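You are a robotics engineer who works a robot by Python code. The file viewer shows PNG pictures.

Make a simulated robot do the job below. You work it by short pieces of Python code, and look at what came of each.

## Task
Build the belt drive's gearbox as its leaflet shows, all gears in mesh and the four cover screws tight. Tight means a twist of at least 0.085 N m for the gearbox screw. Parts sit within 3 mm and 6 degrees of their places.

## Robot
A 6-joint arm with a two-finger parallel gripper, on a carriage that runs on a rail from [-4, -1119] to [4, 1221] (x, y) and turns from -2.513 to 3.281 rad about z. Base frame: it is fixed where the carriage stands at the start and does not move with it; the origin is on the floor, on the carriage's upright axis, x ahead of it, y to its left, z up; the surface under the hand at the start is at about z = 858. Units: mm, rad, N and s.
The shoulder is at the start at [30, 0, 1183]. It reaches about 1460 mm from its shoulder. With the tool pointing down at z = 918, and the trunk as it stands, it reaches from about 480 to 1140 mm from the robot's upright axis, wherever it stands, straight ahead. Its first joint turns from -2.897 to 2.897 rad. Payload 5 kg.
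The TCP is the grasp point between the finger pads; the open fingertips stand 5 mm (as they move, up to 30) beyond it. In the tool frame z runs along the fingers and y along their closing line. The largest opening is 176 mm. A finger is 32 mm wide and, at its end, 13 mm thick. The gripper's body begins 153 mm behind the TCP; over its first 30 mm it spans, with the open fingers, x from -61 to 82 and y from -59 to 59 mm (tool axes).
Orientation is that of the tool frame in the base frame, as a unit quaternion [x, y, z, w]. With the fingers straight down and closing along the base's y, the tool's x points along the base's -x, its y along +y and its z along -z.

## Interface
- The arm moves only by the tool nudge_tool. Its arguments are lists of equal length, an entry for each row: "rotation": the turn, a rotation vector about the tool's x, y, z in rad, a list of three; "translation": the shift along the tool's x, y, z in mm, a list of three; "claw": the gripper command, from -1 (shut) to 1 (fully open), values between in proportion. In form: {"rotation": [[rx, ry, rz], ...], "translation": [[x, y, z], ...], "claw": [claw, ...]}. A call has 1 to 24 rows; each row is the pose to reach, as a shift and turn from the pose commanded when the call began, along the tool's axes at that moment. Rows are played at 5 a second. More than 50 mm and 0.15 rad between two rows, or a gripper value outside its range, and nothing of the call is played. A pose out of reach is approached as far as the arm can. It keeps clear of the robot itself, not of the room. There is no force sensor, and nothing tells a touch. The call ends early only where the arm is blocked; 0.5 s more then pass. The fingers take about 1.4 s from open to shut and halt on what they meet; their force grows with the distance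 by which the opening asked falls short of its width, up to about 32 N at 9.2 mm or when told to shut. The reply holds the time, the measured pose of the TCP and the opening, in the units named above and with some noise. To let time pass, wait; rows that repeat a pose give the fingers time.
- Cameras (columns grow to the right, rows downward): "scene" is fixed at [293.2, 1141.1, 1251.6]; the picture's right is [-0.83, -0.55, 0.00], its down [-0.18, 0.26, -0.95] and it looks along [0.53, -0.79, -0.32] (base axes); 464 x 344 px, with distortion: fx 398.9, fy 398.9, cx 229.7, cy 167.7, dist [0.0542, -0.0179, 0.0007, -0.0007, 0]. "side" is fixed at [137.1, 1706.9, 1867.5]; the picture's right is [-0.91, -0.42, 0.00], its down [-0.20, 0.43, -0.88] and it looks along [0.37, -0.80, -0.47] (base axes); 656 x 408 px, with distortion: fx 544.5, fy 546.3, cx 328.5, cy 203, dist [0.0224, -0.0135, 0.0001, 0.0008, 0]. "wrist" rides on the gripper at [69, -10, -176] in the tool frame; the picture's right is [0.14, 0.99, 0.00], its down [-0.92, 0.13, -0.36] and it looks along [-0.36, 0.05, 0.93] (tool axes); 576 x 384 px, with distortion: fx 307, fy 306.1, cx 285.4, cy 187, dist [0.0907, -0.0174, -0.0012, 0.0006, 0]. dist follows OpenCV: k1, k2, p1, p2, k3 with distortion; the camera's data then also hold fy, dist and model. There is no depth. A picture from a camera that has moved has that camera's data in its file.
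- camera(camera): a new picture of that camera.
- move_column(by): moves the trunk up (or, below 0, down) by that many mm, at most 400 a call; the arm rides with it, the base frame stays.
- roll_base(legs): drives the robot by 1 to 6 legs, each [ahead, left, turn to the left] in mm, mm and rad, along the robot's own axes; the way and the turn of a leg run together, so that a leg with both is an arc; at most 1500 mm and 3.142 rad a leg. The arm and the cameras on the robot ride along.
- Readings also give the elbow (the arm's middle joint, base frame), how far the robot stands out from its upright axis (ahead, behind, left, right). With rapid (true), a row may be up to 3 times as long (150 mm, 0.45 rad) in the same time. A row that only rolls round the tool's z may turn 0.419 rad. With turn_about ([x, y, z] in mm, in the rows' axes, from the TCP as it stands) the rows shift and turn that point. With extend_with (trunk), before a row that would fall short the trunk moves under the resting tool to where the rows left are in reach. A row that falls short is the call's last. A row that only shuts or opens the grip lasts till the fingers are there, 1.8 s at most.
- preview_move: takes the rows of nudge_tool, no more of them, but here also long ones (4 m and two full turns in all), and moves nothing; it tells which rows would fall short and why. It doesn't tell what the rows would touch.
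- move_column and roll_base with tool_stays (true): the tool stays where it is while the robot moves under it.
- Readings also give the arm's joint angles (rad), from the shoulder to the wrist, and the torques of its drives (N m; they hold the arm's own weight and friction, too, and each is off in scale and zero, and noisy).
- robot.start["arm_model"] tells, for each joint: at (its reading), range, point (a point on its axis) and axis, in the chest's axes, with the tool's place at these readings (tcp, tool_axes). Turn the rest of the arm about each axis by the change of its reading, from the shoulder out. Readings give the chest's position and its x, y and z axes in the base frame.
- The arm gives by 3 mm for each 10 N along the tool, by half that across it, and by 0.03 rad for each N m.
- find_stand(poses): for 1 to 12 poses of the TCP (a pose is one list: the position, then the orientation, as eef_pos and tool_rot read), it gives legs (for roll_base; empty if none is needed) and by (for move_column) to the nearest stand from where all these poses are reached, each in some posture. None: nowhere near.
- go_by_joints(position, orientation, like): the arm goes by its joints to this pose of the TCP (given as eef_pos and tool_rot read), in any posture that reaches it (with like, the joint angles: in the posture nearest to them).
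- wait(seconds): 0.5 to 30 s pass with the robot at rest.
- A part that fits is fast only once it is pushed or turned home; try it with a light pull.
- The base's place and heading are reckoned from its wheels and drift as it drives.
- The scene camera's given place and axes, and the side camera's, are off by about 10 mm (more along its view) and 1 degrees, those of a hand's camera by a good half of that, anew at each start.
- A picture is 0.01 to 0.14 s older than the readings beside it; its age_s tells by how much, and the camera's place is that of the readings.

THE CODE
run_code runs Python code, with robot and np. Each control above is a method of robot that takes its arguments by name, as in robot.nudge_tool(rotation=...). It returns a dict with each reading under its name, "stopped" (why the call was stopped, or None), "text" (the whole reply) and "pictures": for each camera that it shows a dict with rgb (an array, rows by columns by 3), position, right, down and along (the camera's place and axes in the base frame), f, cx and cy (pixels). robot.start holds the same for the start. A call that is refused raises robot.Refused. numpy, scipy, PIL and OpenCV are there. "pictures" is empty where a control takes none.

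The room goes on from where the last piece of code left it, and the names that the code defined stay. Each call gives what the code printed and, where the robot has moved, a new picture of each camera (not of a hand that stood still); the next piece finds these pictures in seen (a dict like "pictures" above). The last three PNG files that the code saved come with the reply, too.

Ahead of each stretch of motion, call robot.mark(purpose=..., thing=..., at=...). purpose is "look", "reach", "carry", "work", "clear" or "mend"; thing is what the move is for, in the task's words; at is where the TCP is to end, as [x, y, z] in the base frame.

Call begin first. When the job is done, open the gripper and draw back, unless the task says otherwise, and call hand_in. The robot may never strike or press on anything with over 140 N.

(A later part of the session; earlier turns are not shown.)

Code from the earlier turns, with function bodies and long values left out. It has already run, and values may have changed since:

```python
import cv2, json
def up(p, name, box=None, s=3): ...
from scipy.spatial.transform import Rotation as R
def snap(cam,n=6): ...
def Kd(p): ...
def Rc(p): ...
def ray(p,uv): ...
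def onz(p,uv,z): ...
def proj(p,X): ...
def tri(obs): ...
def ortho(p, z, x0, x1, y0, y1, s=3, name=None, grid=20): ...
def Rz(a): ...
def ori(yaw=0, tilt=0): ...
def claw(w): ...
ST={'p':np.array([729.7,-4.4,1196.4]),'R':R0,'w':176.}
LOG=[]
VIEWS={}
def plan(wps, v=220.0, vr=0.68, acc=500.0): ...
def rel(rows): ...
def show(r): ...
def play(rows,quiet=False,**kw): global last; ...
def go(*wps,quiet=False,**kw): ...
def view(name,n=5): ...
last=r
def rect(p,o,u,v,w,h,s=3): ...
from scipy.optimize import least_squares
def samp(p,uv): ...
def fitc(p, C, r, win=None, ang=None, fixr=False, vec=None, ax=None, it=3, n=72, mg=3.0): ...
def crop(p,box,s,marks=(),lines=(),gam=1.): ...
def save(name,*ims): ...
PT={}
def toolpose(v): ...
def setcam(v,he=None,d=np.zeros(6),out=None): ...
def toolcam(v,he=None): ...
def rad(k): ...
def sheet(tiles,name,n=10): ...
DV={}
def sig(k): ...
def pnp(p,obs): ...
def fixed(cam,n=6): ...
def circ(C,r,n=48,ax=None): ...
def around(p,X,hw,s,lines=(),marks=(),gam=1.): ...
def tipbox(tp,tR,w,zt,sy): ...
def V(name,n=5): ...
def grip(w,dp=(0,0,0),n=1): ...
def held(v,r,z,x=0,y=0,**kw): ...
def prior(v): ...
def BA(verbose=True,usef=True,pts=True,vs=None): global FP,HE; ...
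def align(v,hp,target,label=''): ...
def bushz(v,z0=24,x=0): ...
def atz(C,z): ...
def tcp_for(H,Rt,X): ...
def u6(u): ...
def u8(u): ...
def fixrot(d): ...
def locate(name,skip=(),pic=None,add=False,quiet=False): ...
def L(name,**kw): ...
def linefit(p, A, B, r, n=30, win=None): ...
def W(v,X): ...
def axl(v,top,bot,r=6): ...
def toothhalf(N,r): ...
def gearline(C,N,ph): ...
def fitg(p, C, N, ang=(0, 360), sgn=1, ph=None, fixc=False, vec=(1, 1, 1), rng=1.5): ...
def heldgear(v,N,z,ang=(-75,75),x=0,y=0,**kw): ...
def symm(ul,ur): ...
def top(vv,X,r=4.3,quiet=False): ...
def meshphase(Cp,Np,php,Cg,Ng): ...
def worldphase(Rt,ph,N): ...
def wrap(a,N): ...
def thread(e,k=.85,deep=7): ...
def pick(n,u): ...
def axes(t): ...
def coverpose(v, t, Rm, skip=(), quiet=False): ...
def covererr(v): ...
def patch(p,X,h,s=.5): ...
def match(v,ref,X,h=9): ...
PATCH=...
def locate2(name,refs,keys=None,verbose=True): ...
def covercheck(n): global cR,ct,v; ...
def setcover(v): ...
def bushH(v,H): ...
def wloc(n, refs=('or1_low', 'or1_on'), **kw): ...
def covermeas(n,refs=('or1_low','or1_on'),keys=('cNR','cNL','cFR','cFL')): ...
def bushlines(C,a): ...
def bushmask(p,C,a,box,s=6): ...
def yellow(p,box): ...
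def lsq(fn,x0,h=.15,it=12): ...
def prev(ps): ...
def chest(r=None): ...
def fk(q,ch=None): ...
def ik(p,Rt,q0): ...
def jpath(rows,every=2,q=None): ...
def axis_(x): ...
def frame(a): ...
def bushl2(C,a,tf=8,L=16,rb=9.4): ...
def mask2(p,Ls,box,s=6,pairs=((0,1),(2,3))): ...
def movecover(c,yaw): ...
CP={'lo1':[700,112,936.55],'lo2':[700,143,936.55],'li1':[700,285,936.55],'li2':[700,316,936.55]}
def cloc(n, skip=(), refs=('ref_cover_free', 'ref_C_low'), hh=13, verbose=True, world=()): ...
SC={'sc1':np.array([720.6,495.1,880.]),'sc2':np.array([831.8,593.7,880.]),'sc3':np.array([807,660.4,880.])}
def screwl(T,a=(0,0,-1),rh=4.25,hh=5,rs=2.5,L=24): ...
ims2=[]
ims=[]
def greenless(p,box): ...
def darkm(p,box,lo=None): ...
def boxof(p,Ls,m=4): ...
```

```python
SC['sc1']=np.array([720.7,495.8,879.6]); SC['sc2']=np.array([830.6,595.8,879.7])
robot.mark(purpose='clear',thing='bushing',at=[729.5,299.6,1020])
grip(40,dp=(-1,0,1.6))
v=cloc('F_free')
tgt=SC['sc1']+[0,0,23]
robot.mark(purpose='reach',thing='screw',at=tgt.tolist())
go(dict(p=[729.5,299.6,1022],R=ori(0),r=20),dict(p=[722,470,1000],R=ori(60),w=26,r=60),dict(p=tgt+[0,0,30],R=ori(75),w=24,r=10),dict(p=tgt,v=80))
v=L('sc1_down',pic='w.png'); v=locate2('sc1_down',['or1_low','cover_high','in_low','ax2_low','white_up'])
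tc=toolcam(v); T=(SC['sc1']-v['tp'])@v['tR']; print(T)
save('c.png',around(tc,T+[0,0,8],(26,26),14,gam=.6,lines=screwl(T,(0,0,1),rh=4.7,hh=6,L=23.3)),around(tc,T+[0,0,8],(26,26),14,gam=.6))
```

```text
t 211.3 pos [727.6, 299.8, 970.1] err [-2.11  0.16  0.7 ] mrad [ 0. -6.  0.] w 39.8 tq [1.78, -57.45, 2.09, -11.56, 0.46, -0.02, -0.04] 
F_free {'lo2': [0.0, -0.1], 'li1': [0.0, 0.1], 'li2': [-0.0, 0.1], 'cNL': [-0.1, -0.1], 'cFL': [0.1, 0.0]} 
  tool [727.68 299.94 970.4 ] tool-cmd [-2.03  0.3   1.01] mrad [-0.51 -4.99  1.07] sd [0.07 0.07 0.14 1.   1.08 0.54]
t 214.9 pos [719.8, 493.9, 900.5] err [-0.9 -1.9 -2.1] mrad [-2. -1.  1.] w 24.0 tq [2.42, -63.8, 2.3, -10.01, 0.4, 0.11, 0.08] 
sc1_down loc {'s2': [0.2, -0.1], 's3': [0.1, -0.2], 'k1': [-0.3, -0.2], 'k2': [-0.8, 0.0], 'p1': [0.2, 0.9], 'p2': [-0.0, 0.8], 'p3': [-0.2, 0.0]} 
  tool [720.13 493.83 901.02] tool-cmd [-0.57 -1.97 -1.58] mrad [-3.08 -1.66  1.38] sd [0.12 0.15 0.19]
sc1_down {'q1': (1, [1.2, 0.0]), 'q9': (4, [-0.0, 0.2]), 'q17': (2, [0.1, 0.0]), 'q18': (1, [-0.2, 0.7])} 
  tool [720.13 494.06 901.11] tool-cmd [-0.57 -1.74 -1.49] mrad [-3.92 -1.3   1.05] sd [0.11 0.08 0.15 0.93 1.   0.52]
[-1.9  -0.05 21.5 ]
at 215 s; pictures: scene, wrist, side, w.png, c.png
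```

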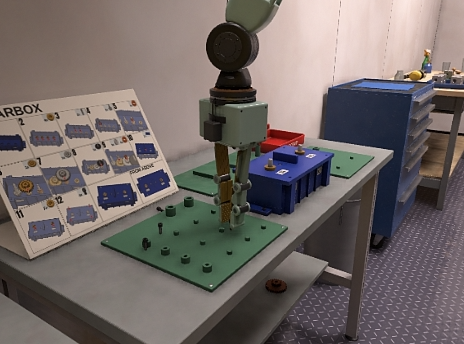

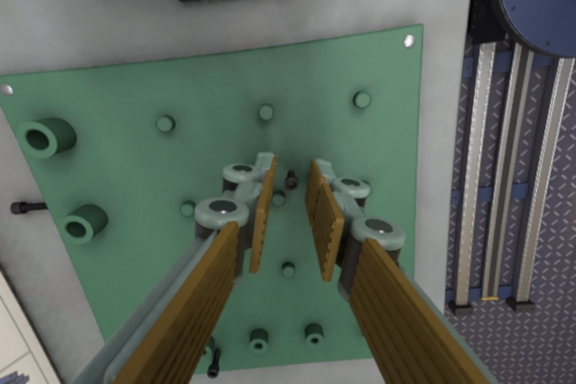

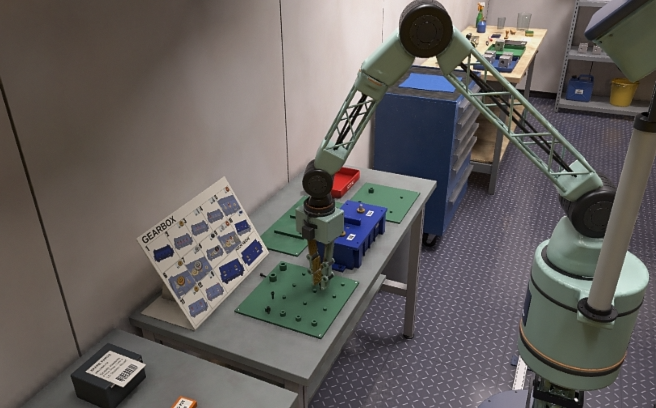

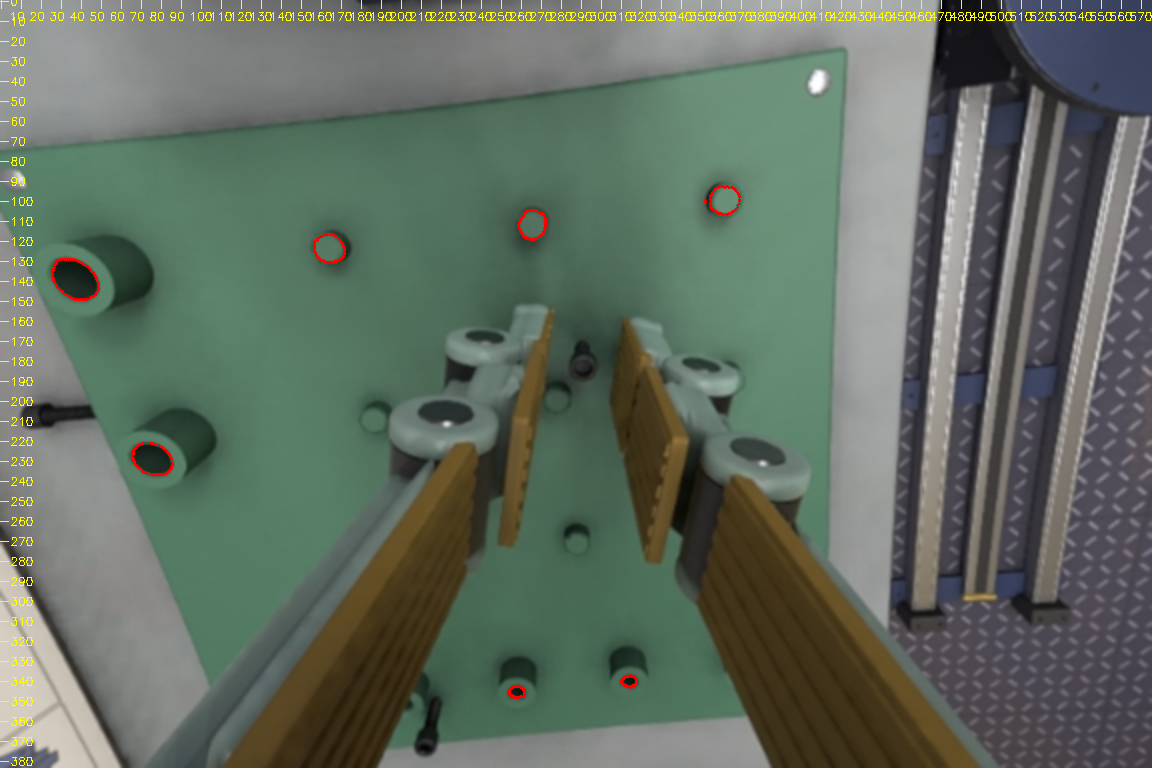

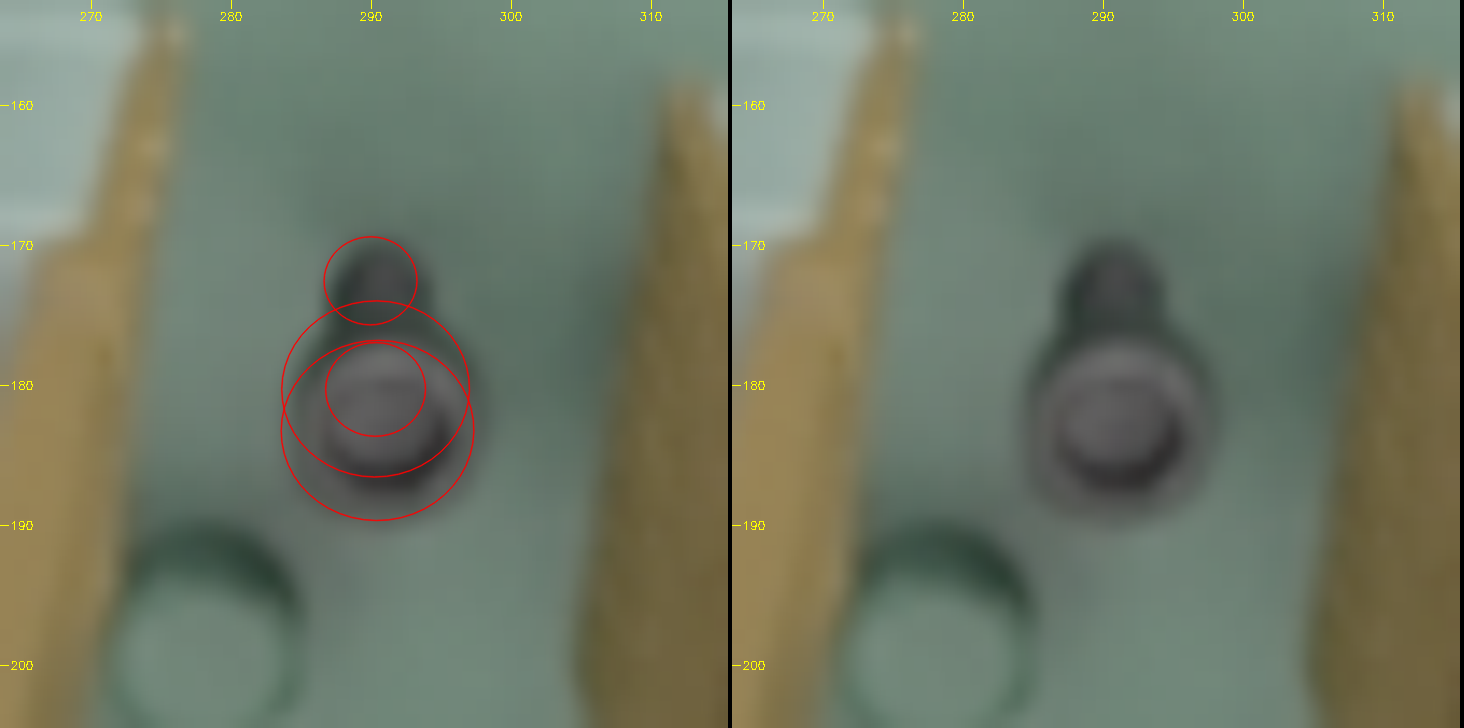

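```python
d=ST['R'].apply([-1.9,.4,-2.0])
play([(ST['p']+d,ST['R'],18),(ST['p']+d,ST['R'],18)])
grip(0)
v=L('sc1_held',quiet=True); v=locate2('sc1_held',['sc1_down'])
tc=toolcam(v); T=(SC['sc1']-v['tp'])@v['tR']; print(T)
save('c.png',around(tc,T+[0,0,8],(26,26),14,gam=.6,lines=screwl(T,(0,0,1),rh=4.7,hh=6,L=23.3)),around(tc,T+[0,0,8],(26,26),14,gam=.6))
```

```text
t 215.5 pos [719.3, 496.8, 904.2] err [-1.51 -0.94 -0.4 ] mrad [-3. -2.  1.] w 18.0 tq [1.89, -61.92, 2.65, -10.28, 0.34, 0.1, 0.05] 
t 216.0 pos [719.4, 496.8, 904.0] err [-1.41 -0.94 -0.6 ] mrad [-2. -1.  1.] w 9.7 tq [1.12, -63.02, 2.05, -10.85, 0.34, 0.07, 0.13] 
sc1_held {'q1': (1, [-0.0, 0.0]), 'q9': (1, [0.0, 0.1]), 'q10': (1, [-0.1, -0.0]), 'q11': (1, [0.1, -0.1]), 'q12': (1, [0.0, 0.0]), 'q17': (1, [0.0, 0.1]), 'q18': (1, [0.1, 0.1])} 
  tool [719.91 496.04 904.46] tool-cmd [-0.89 -1.7  -0.14] mrad [-3.45 -2.74  0.84] sd [0.08 0.06 0.1  0.76 0.9  0.39]
[-0.03 -0.74 24.86]
at 216 s; pictures: scene, wrist, side, c.png
```

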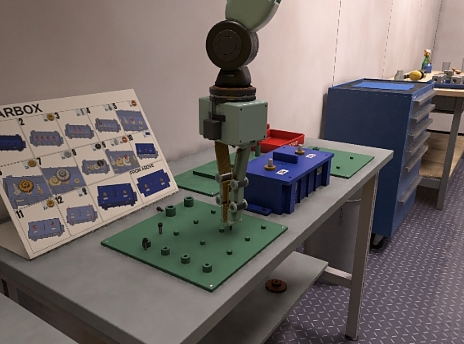

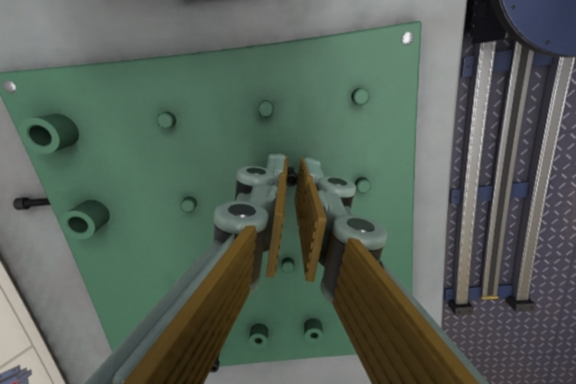

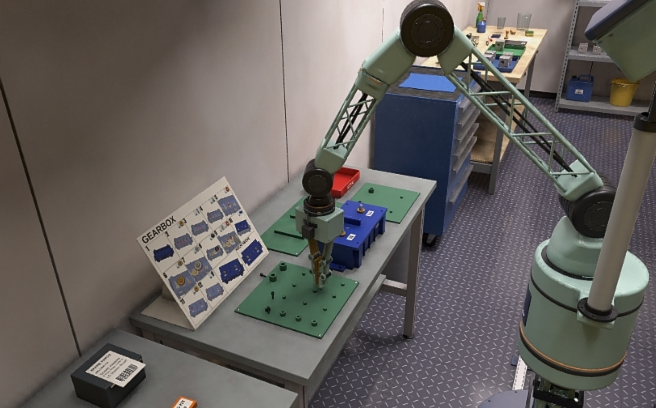

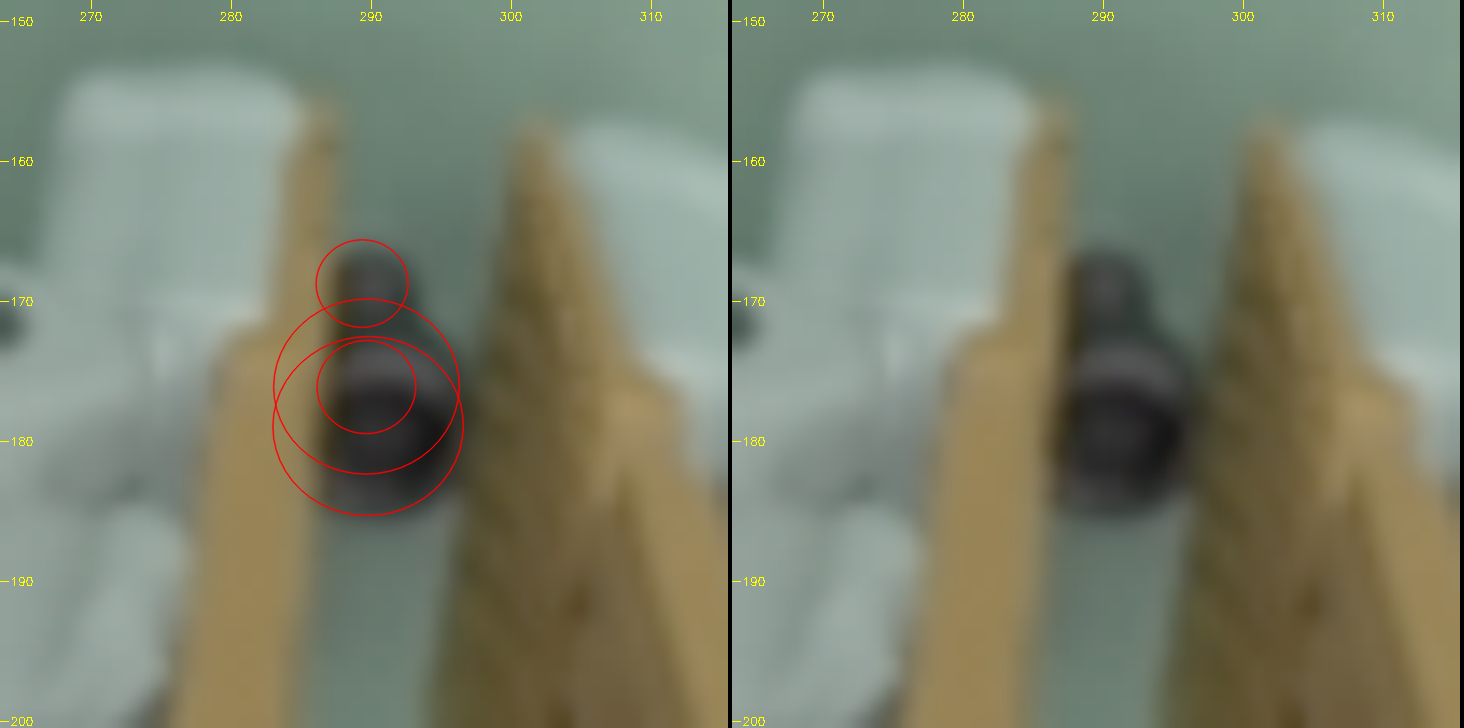

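```python
HS=np.array([-.2,-.1,24.9]); LS=23.3
tgt=PT['cFL']+[0,0,12+HS[2]+LS]
robot.mark(purpose='carry',thing='screw',at=tgt.tolist())
go(dict(p=ST['p']+[5,-5,75],R=ori(90),r=40),dict(p=tgt+[0,1,15],R=ori(158),r=12),dict(p=tgt+[0,1,0],R=ori(160),v=60))
v=cloc('sc1_low'); tc=toolcam(v); up(v,'w.png',s=2)
Ht=(PT['cFL']-v['tp'])@v['tR']; print('hole in tool',Ht)
save('c.png',around(tc,HS+[0,0,15],(22,22),16,gam=.6,lines=screwl(HS,(0,0,1),rh=4.75,hh=6,L=LS)+[circ(Ht,3.1)]),around(tc,HS+[0,0,15],(22,22),16,gam=.6))
```

```text
t 219.3 pos [803.7, 323.9, 997.2] err [ 1.96 -0.74  0.45] mrad [-0. -0.  1.] w 9.7 tq [1.73, -62.04, 2.34, -14.43, 0.21, 0.3, 0.04] 
sc1_low {'lo2': [-0.0, -0.0], 'cNL': [0.1, 0.0], 'cFL': [-0.1, -0.0]} 
  tool [803.85 324.29 996.  ] tool-cmd [ 2.11 -0.35 -0.75] mrad [ 0.19 -1.56  2.86] sd [0.15 0.13 0.27 0.97 1.14 0.69]
hole in tool [-1.85  1.37 59.45]
at 219 s; pictures: scene, wrist, side, w.png, c.png
```

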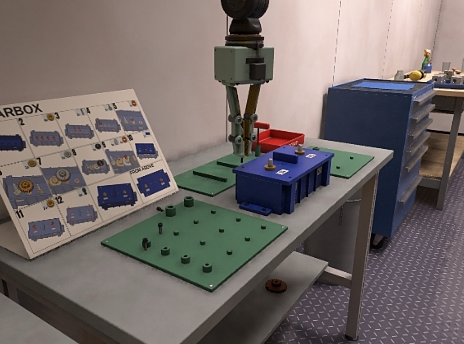

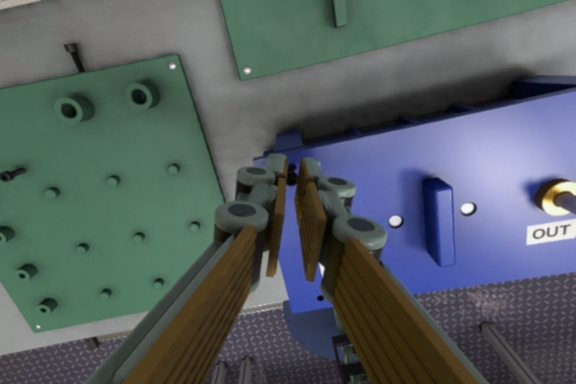

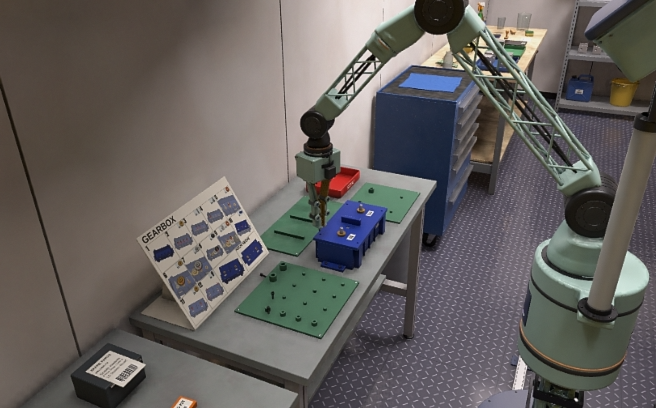

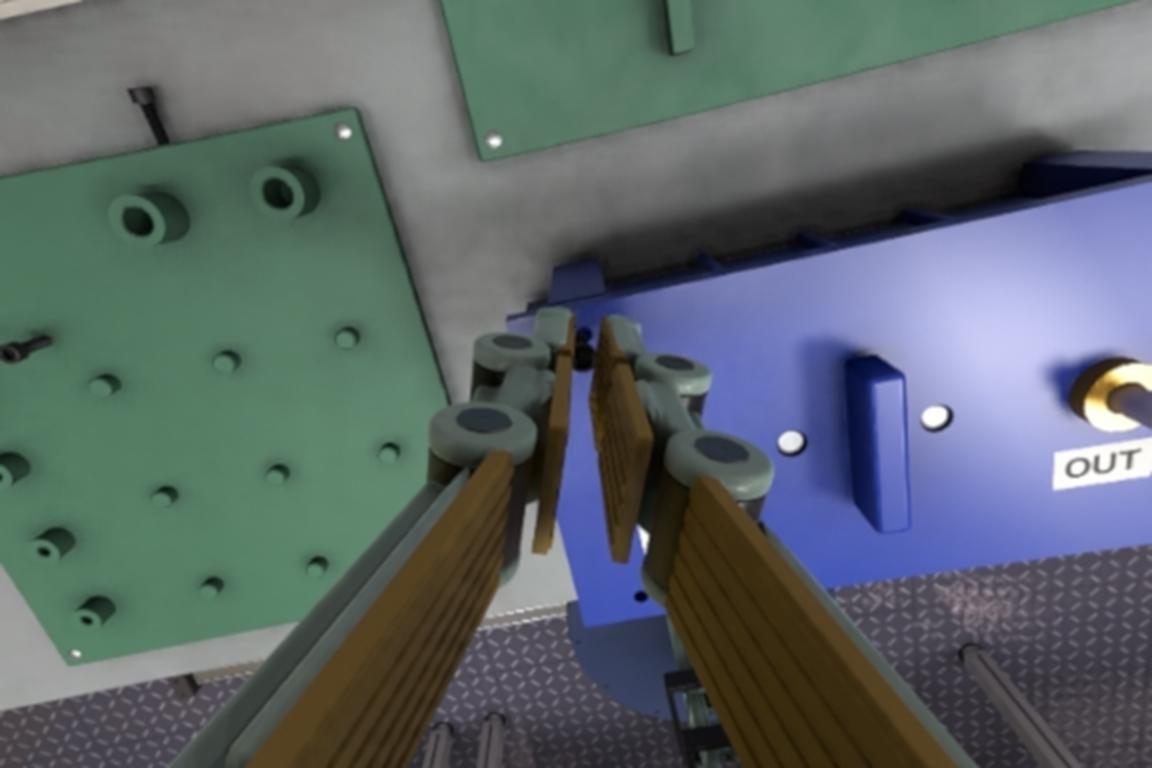

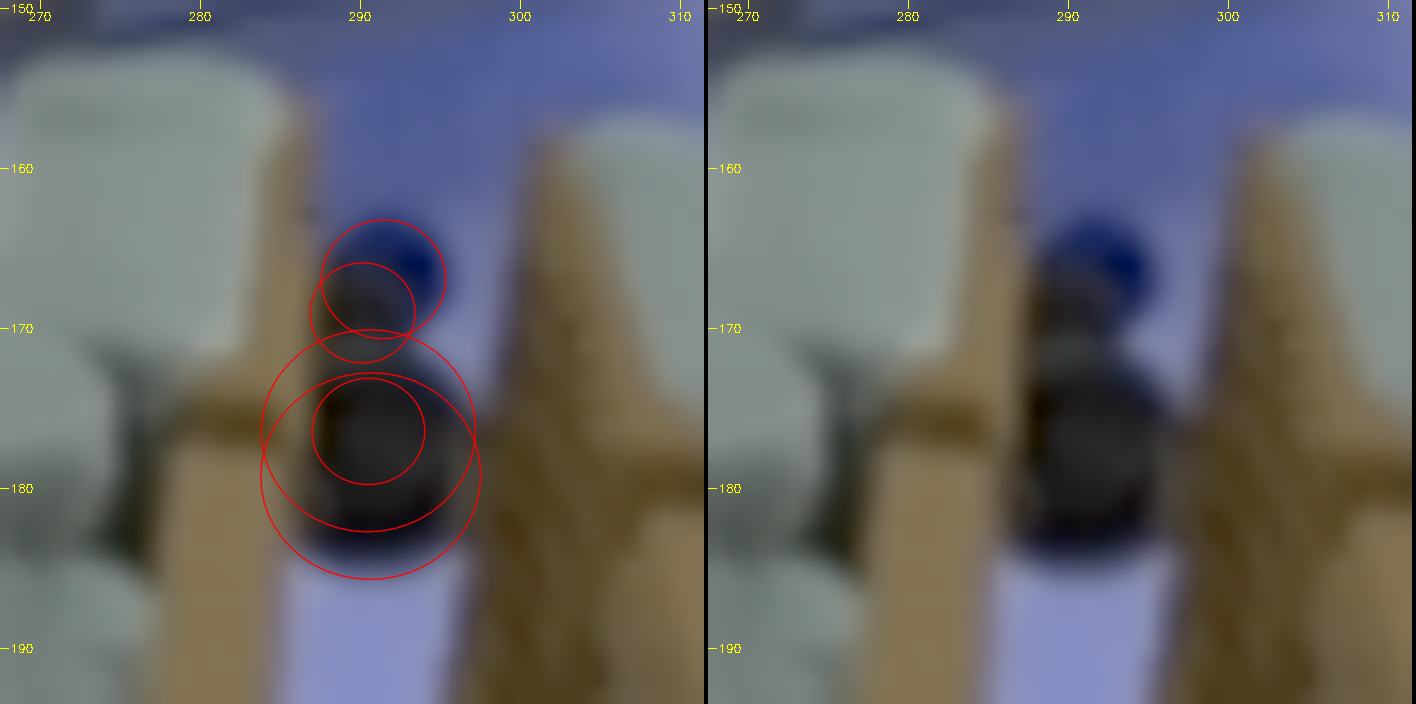

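```python
ALLP={**PATCH,**CP,'ax1':[736,247.5,934],'ax2':[736,190,934],'hd1':[705,218.6,961.5],'hd2':[768,218.6,961.5],'bo':[736,127.5,944.5],'bi':[736,300,944.5],
      's1':PT['s1'],'s2':PT['s2'],'s3':PT['s3'],'q20':[667,583,861],'q21':[632,680,856.5],'q22':[900,680,856.5],'hNL':PT['cNL'],'hNR':PT['cNR'],'hFR':PT['cFR'],'hFL':PT['cFL'],'f1':PT['f1'],'f2':PT['f2']}
def handmask(w):
    # pixels that the fingers cover, roughly
    m=np.zeros((384,576),np.uint8); o=w*.75
    cv2.fillPoly(m,[np.array([[292-o-24,148],[292+o+26,150],[292+o+60,178],[292+o+125,260],[292+o*1.5+215,384],[292-o*1.5-190,384],[292-o-85,225],[292-o-55,165]],np.int32)],1); return m
def reloc(n,ref,skip=(),h=8,verbose=True,pts=None):
    # tool pose from patches that also show in an earlier picture from nearby
    if n not in VIEWS: view(n)
    v=VIEWS[n]; m,sd=prior(v); sd=sd*np.array([2.]*3+[1.3]*3); d=m.copy(); b={a:v[a] for a in('f','fy','cx','cy','dist')}; rf=VIEWS[ref]
    for rnd in range(2):
        setcam(v,None,d); ob=[]
        for k,X in (pts or ALLP).items():
            if k in skip: continue
            X=np.array(X,float); ok=True
            for q in(v,rf):
                uv=np.round(proj(q,circ(X,h,8))).astype(int)
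                if (X-q['position'])@q['along']<50 or uv.min()<1 or uv[:,0].max()>574 or uv[:,1].max()>382 or handmask(q['read']['grip_width'])[uv[:,1],uv[:,0]].any(): ok=False; break
            if not ok: continue
            mm=match(v,rf,X,h)
            if mm and mm[1]>.95 and np.linalg.norm(mm[0])<(3.5 if rnd==0 else 1.2): ob.append((k,X,mm[2]))
        if not ob: print('no patches'); return v
        Xs=np.array([o[1] for o in ob]); us=np.array([o[2] for o in ob])
        def fn(x):
            z=((proj(setcam(v,None,x,b),Xs)-us)/.1).ravel(); return np.r_[np.sign(z)*np.sqrt(4*np.log1p(z*z/4)),(x-m)/sd]
        s=least_squares(fn,d); d=s.x
    DV[n]=d; setcam(v,None,d); v['ob']={}
    if verbose: print(n,len(ob),'patches, rms px',np.sqrt(np.mean((proj(v,Xs)-us)**2)).round(2),'tool',v['tp'],'tool-cmd',v['tp']-v['cmd']['p'],'mrad',(R.from_matrix(v['tR'])*v['cmd']['R'].inv()).as_rotvec()*1000,'sd',np.sqrt(np.diag(np.linalg.inv(s.jac.T@s.jac)))[:3])
    return v
f=fitc(v,PT['cFL'],3.1,fixr=True,ang=[(-130,40)],mg=2); print(f['C'],PT['cFL'],f['mad']); hole=f['C']
TIP=np.array([-.15,-.25,48.2]); e=align(v,TIP,hole)
go(dict(p=ST['p']+[.9*e[0],.9*e[1],e[2]+6],v=20,r=0),dict(p=ST['p']+[.9*e[0],.9*e[1],e[2]+2],v=15))
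v=reloc('sc1_near','sc1_low'); e=align(v,TIP,hole); tc=toolcam(v); Ht=(hole-v['tp'])@v['tR']
save('c.png',around(tc,HS+[0,0,15],(22,22),16,gam=.6,lines=screwl(HS,(0,0,1),rh=4.75,hh=6,L=LS)+[circ(Ht,3.1)]),around(tc,HS+[0,0,15],(22,22),16,gam=.5))
```

```text
[801.7  323.48 936.55] [801.74 323.64 936.55] 0.04077708681758829
 part at [803.87 324.58 947.8 ] to go [ -2.17  -1.11 -11.25]
t 220.2 pos [800.2, 322.9, 988.2] err [ 0.41 -0.75  0.7 ] mrad [0. 2. 1.] w 9.7 tq [1.72, -63.46, 2.27, -13.05, 0.24, 0.36, 0.12] 
sc1_near 16 patches, rms px 0.09 tool [801.37 322.97 987.62] tool-cmd [ 1.59 -0.68  0.12] mrad [-0.24 -2.23  1.29] sd [0.07 0.07 0.05]
 part at [801.42 323.24 939.42] to go [ 0.28  0.24 -2.87]
at 220 s; pictures: scene, wrist, side, c.png
```

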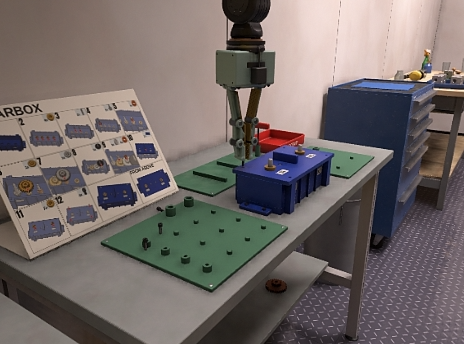

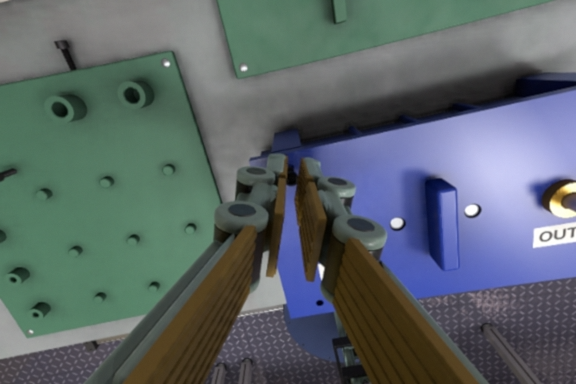

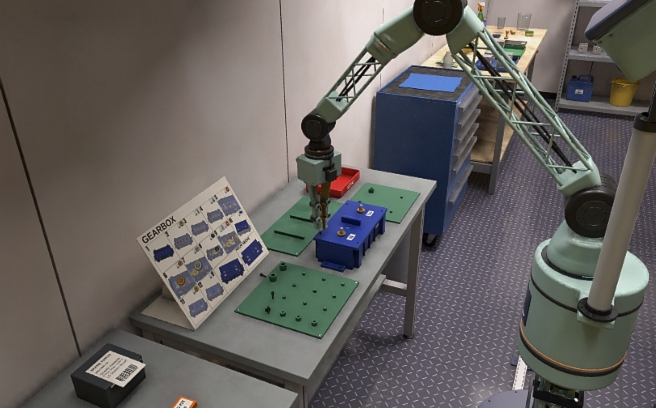

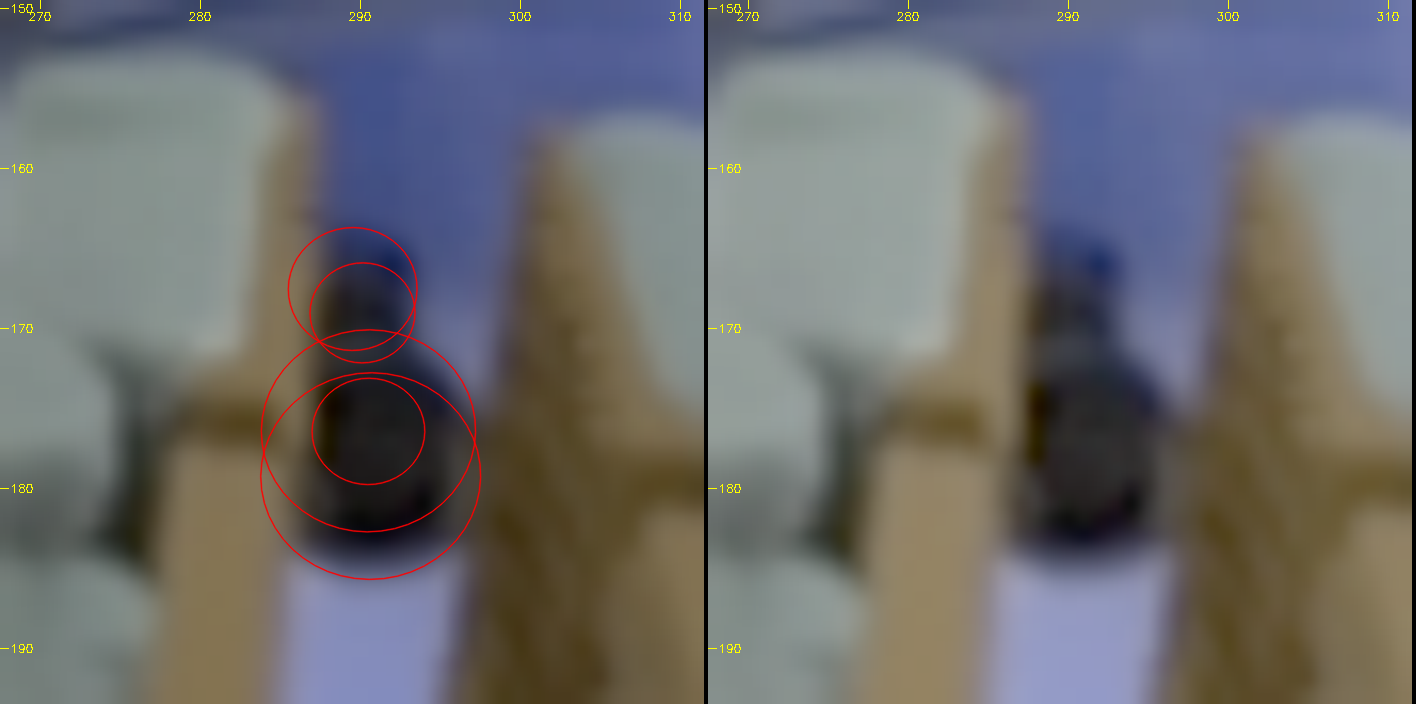

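```python
go(dict(p=ST['p']+[.25,.2,e[2]-4],v=15))
def slook(n,ref,hole,TIP,HS):
    v=reloc(n,ref); e=align(v,TIP,hole); tc=toolcam(v); Ht=(hole-v['tp'])@v['tR']
    save('c.png',around(tc,HS+[0,0,15],(22,22),16,gam=.6,lines=screwl(HS,(0,0,1),rh=4.75,hh=6,L=LS)+[circ(Ht,3.1)]),around(tc,HS+[0,0,15],(22,22),16,gam=.5)); return v,e
v,e=slook('sc1_in','sc1_low',hole,TIP,HS)
```

```text
t 221.1 pos [799.4, 321.8, 980.9] err [-0.64 -2.05  0.27] mrad [-0. -0.  1.] w 9.7 tq [0.96, -63.93, 1.99, -13.51, 0.26, 0.13, 0.03] 
sc1_in 16 patches, rms px 0.09 tool [800.66 322.54 981.17] tool-cmd [ 0.63 -1.3   0.55] mrad [-0.22 -3.35  1.65] sd [0.07 0.07 0.05]
 part at [800.77 322.82 932.97] to go [0.93 0.66 3.58]
at 221 s; pictures: scene, wrist, side, c.png
```

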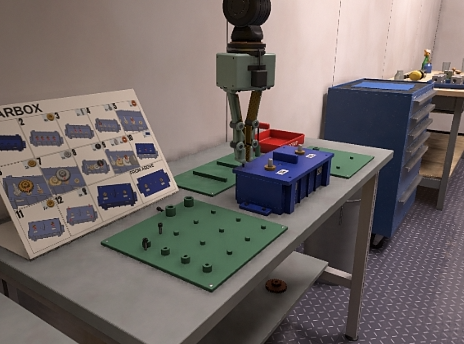

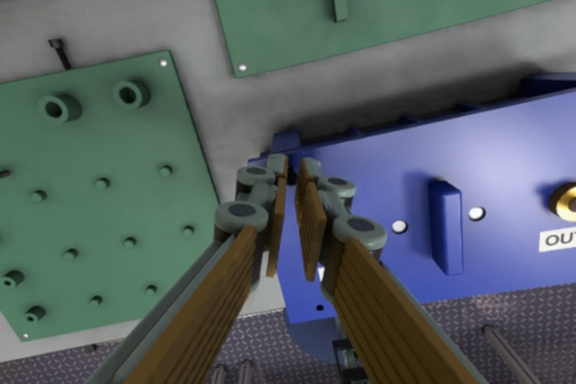

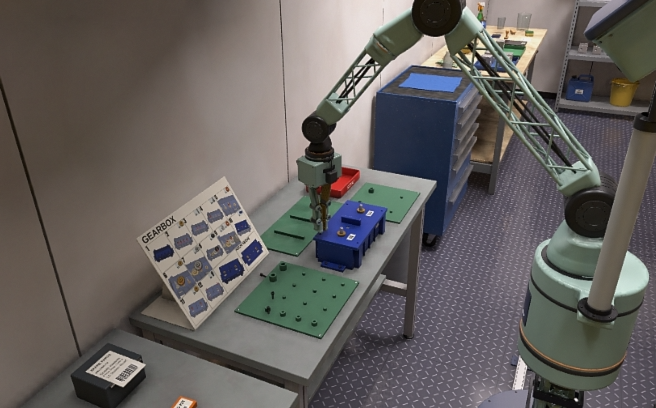

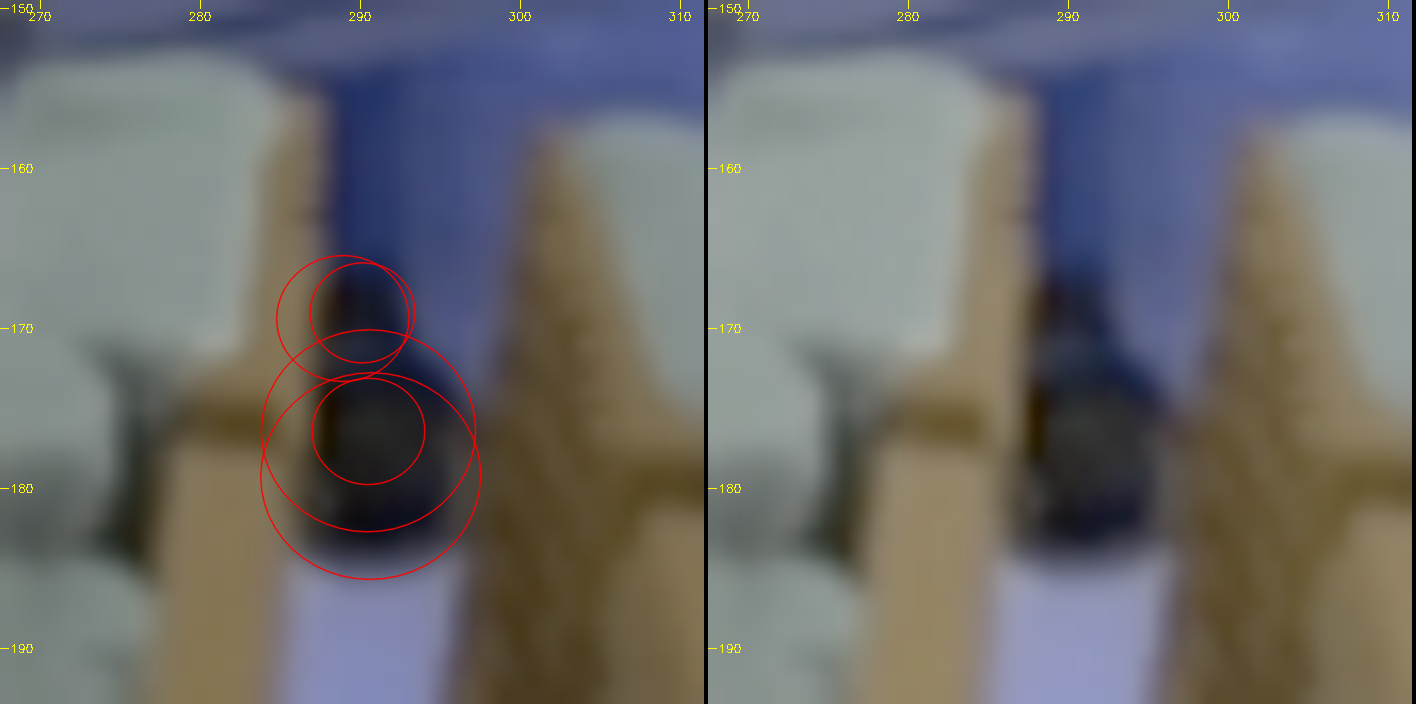

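```python
go(dict(p=ST['p']+[1.2,.8,-3],v=12,r=0),dict(p=ST['p']+[1.2,.8,-9.5],v=15))
v,e=slook('sc1_in2','sc1_low',hole,TIP,HS)
```

```text
t 222.0 pos [801.5, 323.4, 972.3] err [ 0.26 -1.25  1.17] mrad [-2.  2.  1.] w 9.7 tq [4.26, -62.34, 2.32, -12.78, -0.15, -0.23, 0.02] 
sc1_in2 16 patches, rms px 0.1 tool [801.97 323.87 972.16] tool-cmd [ 0.73 -0.78  1.04] mrad [-0.34 -1.96  1.1 ] sd [0.06 0.07 0.05]
 part at [802.01 324.14 923.96] to go [-0.31 -0.66 12.59]
at 222 s; pictures: scene, wrist, side, c.png
```

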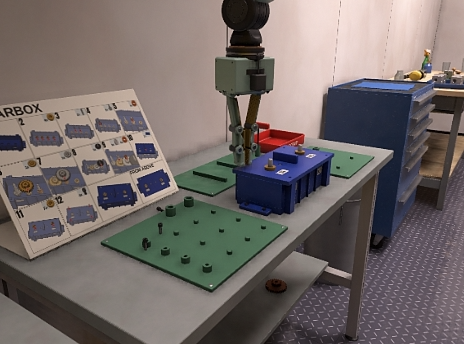

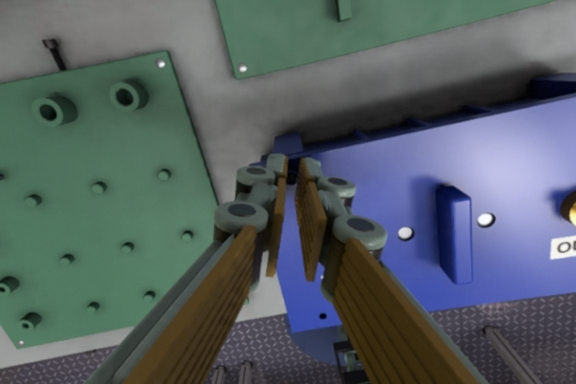

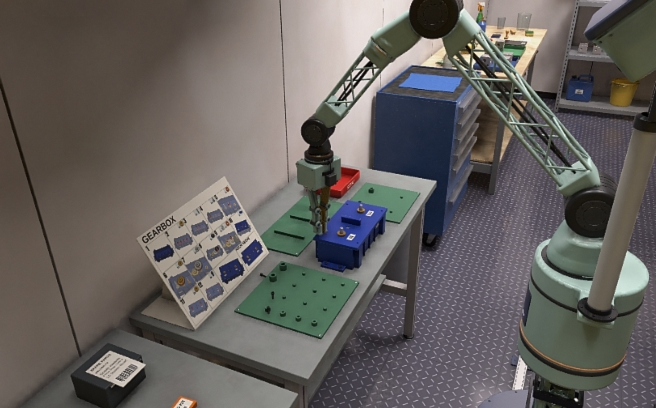

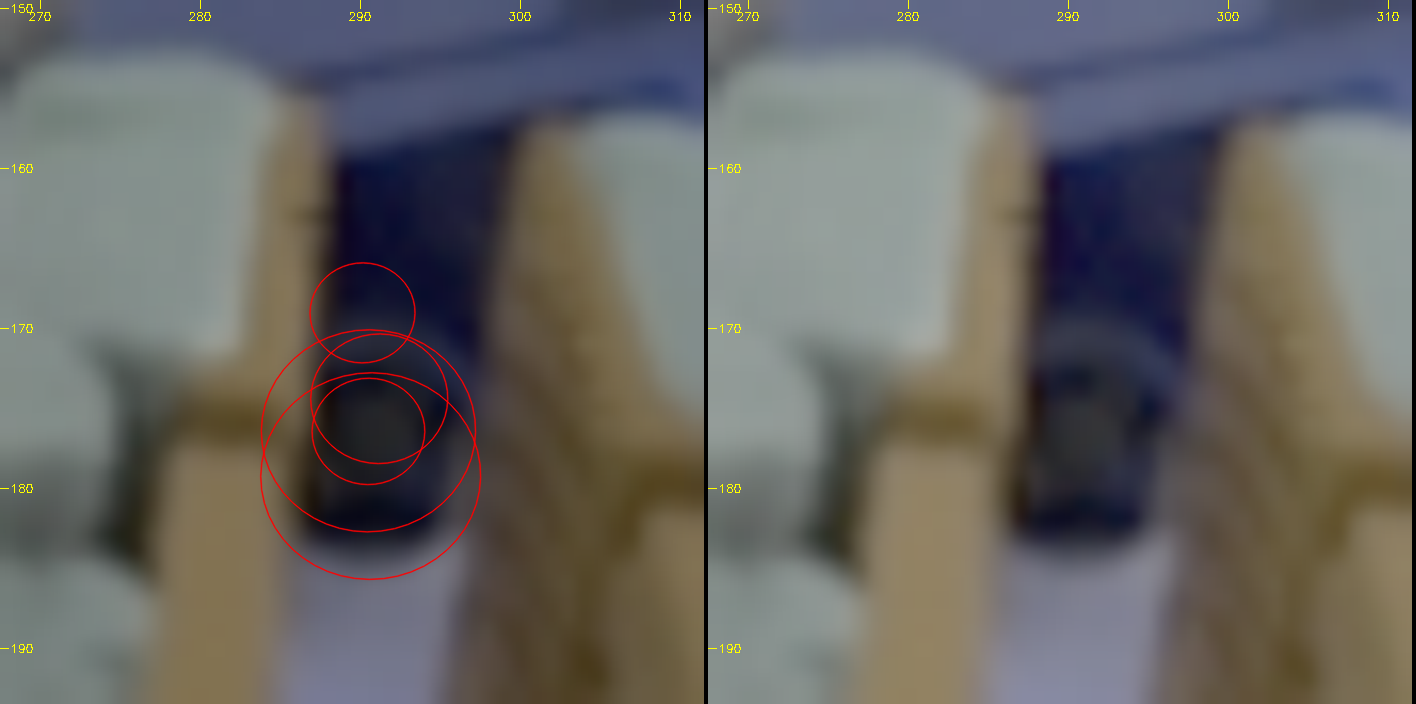

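```python
def roll(deg,step=.35,w=None):
    a=np.radians(deg); n=int(np.ceil(abs(a)/step))+1; t=np.arange(1,n+1)/n
    # eased, no step above the limit
    s=np.r_[.5,np.ones(max(0,n-2)),.5][:n] if n>2 else np.ones(n); s=np.cumsum(s)/s.sum()
    return [(ST['p'].copy(),ST['R']*R.from_rotvec([0,0,a*x]),ST['w'] if w is None else w) for x in s]
def yawof(Rt=None):
    x=(Rt or ST['R']).apply([-1,0,0]); return np.degrees(np.arctan2(x[1],x[0]))
robot.mark(purpose='work',thing='screw',at=(ST['p']-[0,0,2]).tolist())
play([(ST['p']+[0,-.4,-2],ST['R'],0)])
v,e=slook('sc1_in3','sc1_low',hole,TIP,HS)
play(roll(90)); print(yawof(),last['joint angles'])
v=cloc('sc1_t1',skip=['cFL'],world=['k1','k2','s1','s2','s3']); e=align(v,TIP,hole)
```

```text
t 222.3 pos [801.4, 323.3, 972.2] err [ 0.16 -0.95  3.07] mrad [-0. -0.  1.] w 9.7 tq [3.18, -59.38, 2.16, -10.19, -0.19, 0.81, 0.11] 
sc1_in3 16 patches, rms px 0.1 tool [801.89 323.77 972.07] tool-cmd [ 0.66 -0.48  2.95] mrad [ 0.86 -4.06  1.6 ] sd [0.06 0.06 0.04]
 part at [802.03 324.1  923.87] to go [-0.33 -0.62 12.68]
t 223.9 pos [803.4, 324.5, 971.3] err [2.16 0.25 2.17] mrad [-3. -7. -2.] w 9.7 tq [4.79, -60.94, 2.34, -8.86, 0.39, 0.51, -0.58] 
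70.0 [-0.082, 0.696, 0.0, 1.794, -0.005, 0.644, -1.127]
sc1_t1 {'li1': [-0.4, 0.1], 'li2': [0.0, -0.0], 'cNL': [0.2, -0.7]} 
  tool [802.72 323.21 971.35] tool-cmd [ 1.48 -1.04  2.23] mrad [-3.48 -6.79  0.64] sd [0.25 0.18 0.51 1.19 1.17 1.15]
 part at [803.33 323.1  923.16] to go [-1.63  0.38 13.39]
at 224 s; pictures: scene, wrist, side, c.png
```

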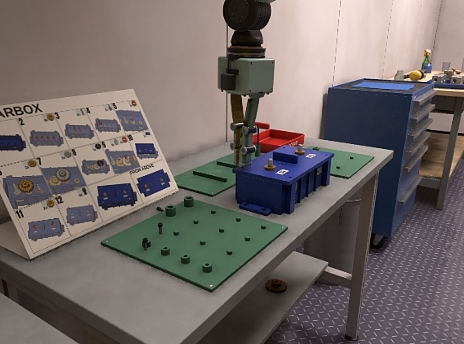

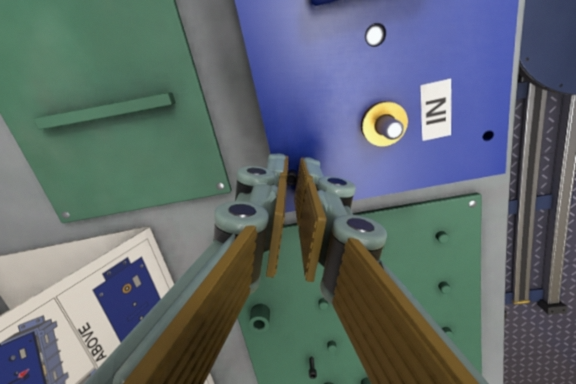

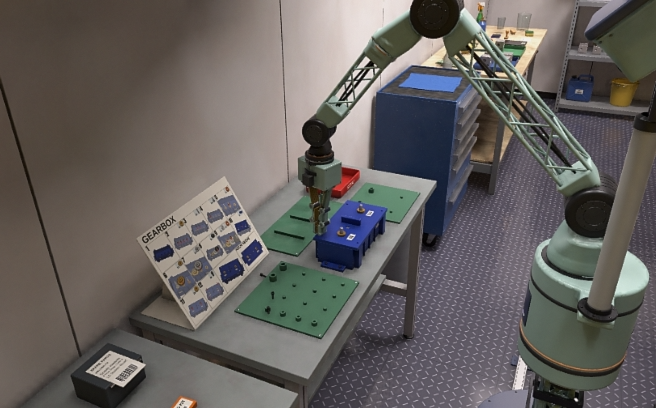

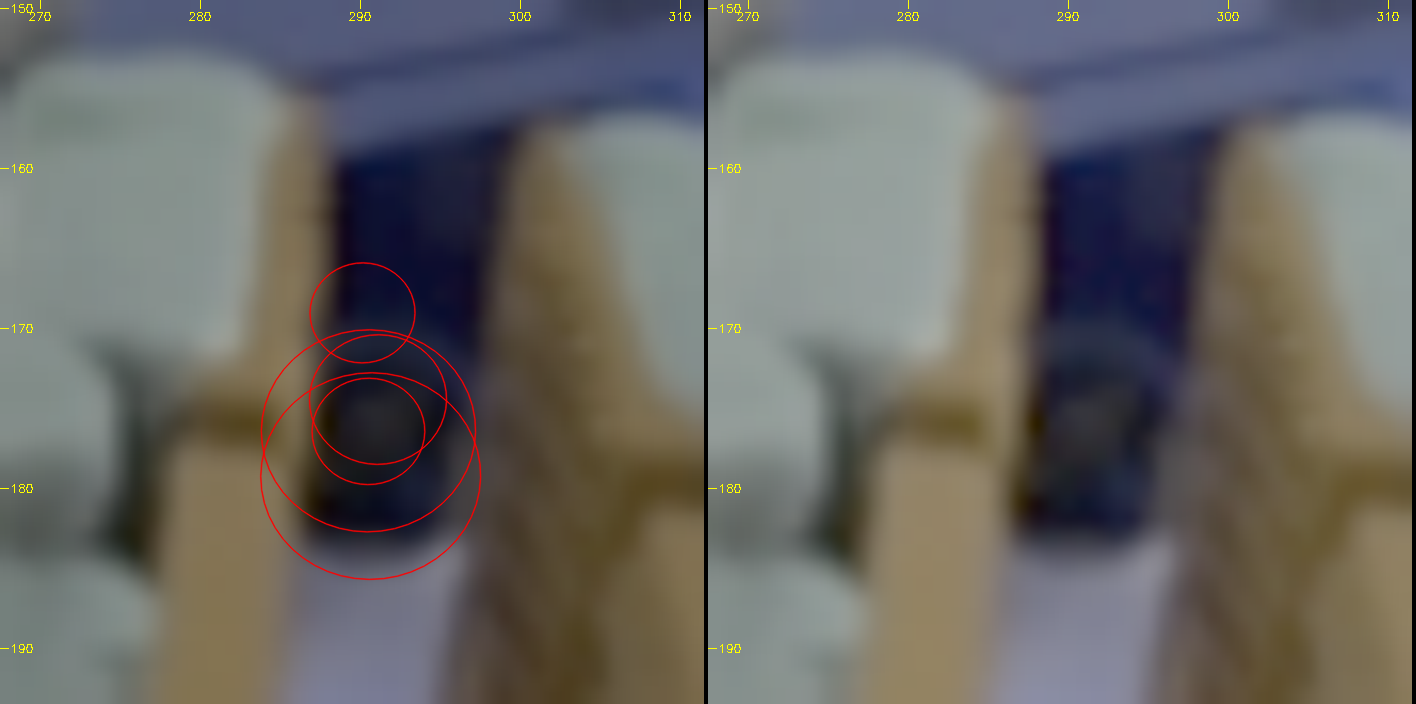

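```python
print(last['text'])
VIEWS['sc1_t1w']=dict(VIEWS['sc1_t1']); vv=locate('sc1_t1w',skip=['cNR','cNL','cFR','cFL']); vv=locate2('sc1_t1w',['sc1_down','in_low','ax2_low','sc1_low','F_low_w'])
f=fitc(vv,PT['cNL'],3.25,mg=2,it=4); print(f['C']-PT['bNL'],f['mad'])
tc=toolcam(v)
save('c.png',around(tc,HS+[0,0,15],(22,22),16,gam=.6,lines=screwl(HS,(0,0,1),rh=4.75,hh=6,L=LS)),around(tc,HS+[0,0,15],(22,22),16,gam=.4))
s=fixed('scene'); save('s.png',around(s,[802,323.6,950],(24,24),14,gam=.7,lines=screwl([802.3,323.6,946.5],rh=4.75,hh=6,L=10)))
for s_,r_ in LOG[-12:]: print(r_['time_s'],r_['joint angles'][6],r_['joint torques'])
```

```text
time_s: 223.9
eef_pos: [803.4, 324.5, 971.3]
tool_rot: [-0.573, 0.82, -0.003, 0.002]
grip_width: 9.7
joint angles: [-0.082, 0.696, 0.0, 1.794, -0.005, 0.644, -1.127]
joint torques: [4.79, -60.94, 2.34, -8.86, 0.39, 0.51, -0.58]
elbow: [481.9, 295.7, 1652.9]
joints allow a turn about the tool's z of: [4.014, -1.745]
trunk travel left (down, up): [-150.0, 200.0]
robot x, y, heading: [0.5, 252.3, 0.011]
stands out: [870.0, 247.0, 1198.0, 1605.0]
chest position: [1.7, 254.7, 1183.7]
chest axes: [[1.0, 0.0079, -0.0001], [-0.0079, 1.0, -0.0003], [0.0001, 0.0003, 1.0]]
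sc1_t1w loc {'p1': [0.3, -0.2]} 
  tool [802.03 324.04 971.53] tool-cmd [ 0.8 -0.2  2.4] mrad [-3.73 -6.53 -0.03] sd [0.4  0.45 0.53]
sc1_t1w {'q1': (1, [0.4, -0.6]), 'q12': (1, [-0.1, -0.5]), 'q13': (3, [0.2, 0.1]), 'q16': (2, [-0.3, 2.0]), 'q17': (3, [0.2, 1.3])} 
  tool [802.06 323.46 972.62] tool-cmd [ 0.83 -0.78  3.49] mrad [-3.36 -6.98  2.32] sd [0.24 0.29 0.31 1.1  1.12 0.97]
[-1.99  0.49 10.18] 0.04608867971252506
209.3 0.077 [1.61, -57.36, 2.26, -12.42, 0.32, 0.18, 0.03]
210.6 0.075 [2.36, -56.67, 2.59, -10.06, 0.23, 0.61, 0.05]
211.3 0.075 [1.78, -57.45, 2.09, -11.56, 0.46, -0.02, -0.04]
214.9 -0.967 [2.42, -63.8, 2.3, -10.01, 0.4, 0.11, 0.08]
215.5 -0.963 [1.89, -61.92, 2.65, -10.28, 0.34, 0.1, 0.05]
216.0 -0.963 [1.12, -63.02, 2.05, -10.85, 0.34, 0.07, 0.13]
219.3 -2.702 [1.73, -62.04, 2.34, -14.43, 0.21, 0.3, 0.04]
220.2 -2.704 [1.72, -63.46, 2.27, -13.05, 0.24, 0.36, 0.12]
221.1 -2.704 [0.96, -63.93, 1.99, -13.51, 0.26, 0.13, 0.03]
222.0 -2.7 [4.26, -62.34, 2.32, -12.78, -0.15, -0.23, 0.02]
222.3 -2.704 [3.18, -59.38, 2.16, -10.19, -0.19, 0.81, 0.11]
223.9 -1.127 [4.79, -60.94, 2.34, -8.86, 0.39, 0.51, -0.58]
at 224 s; pictures: c.png, s.png
```

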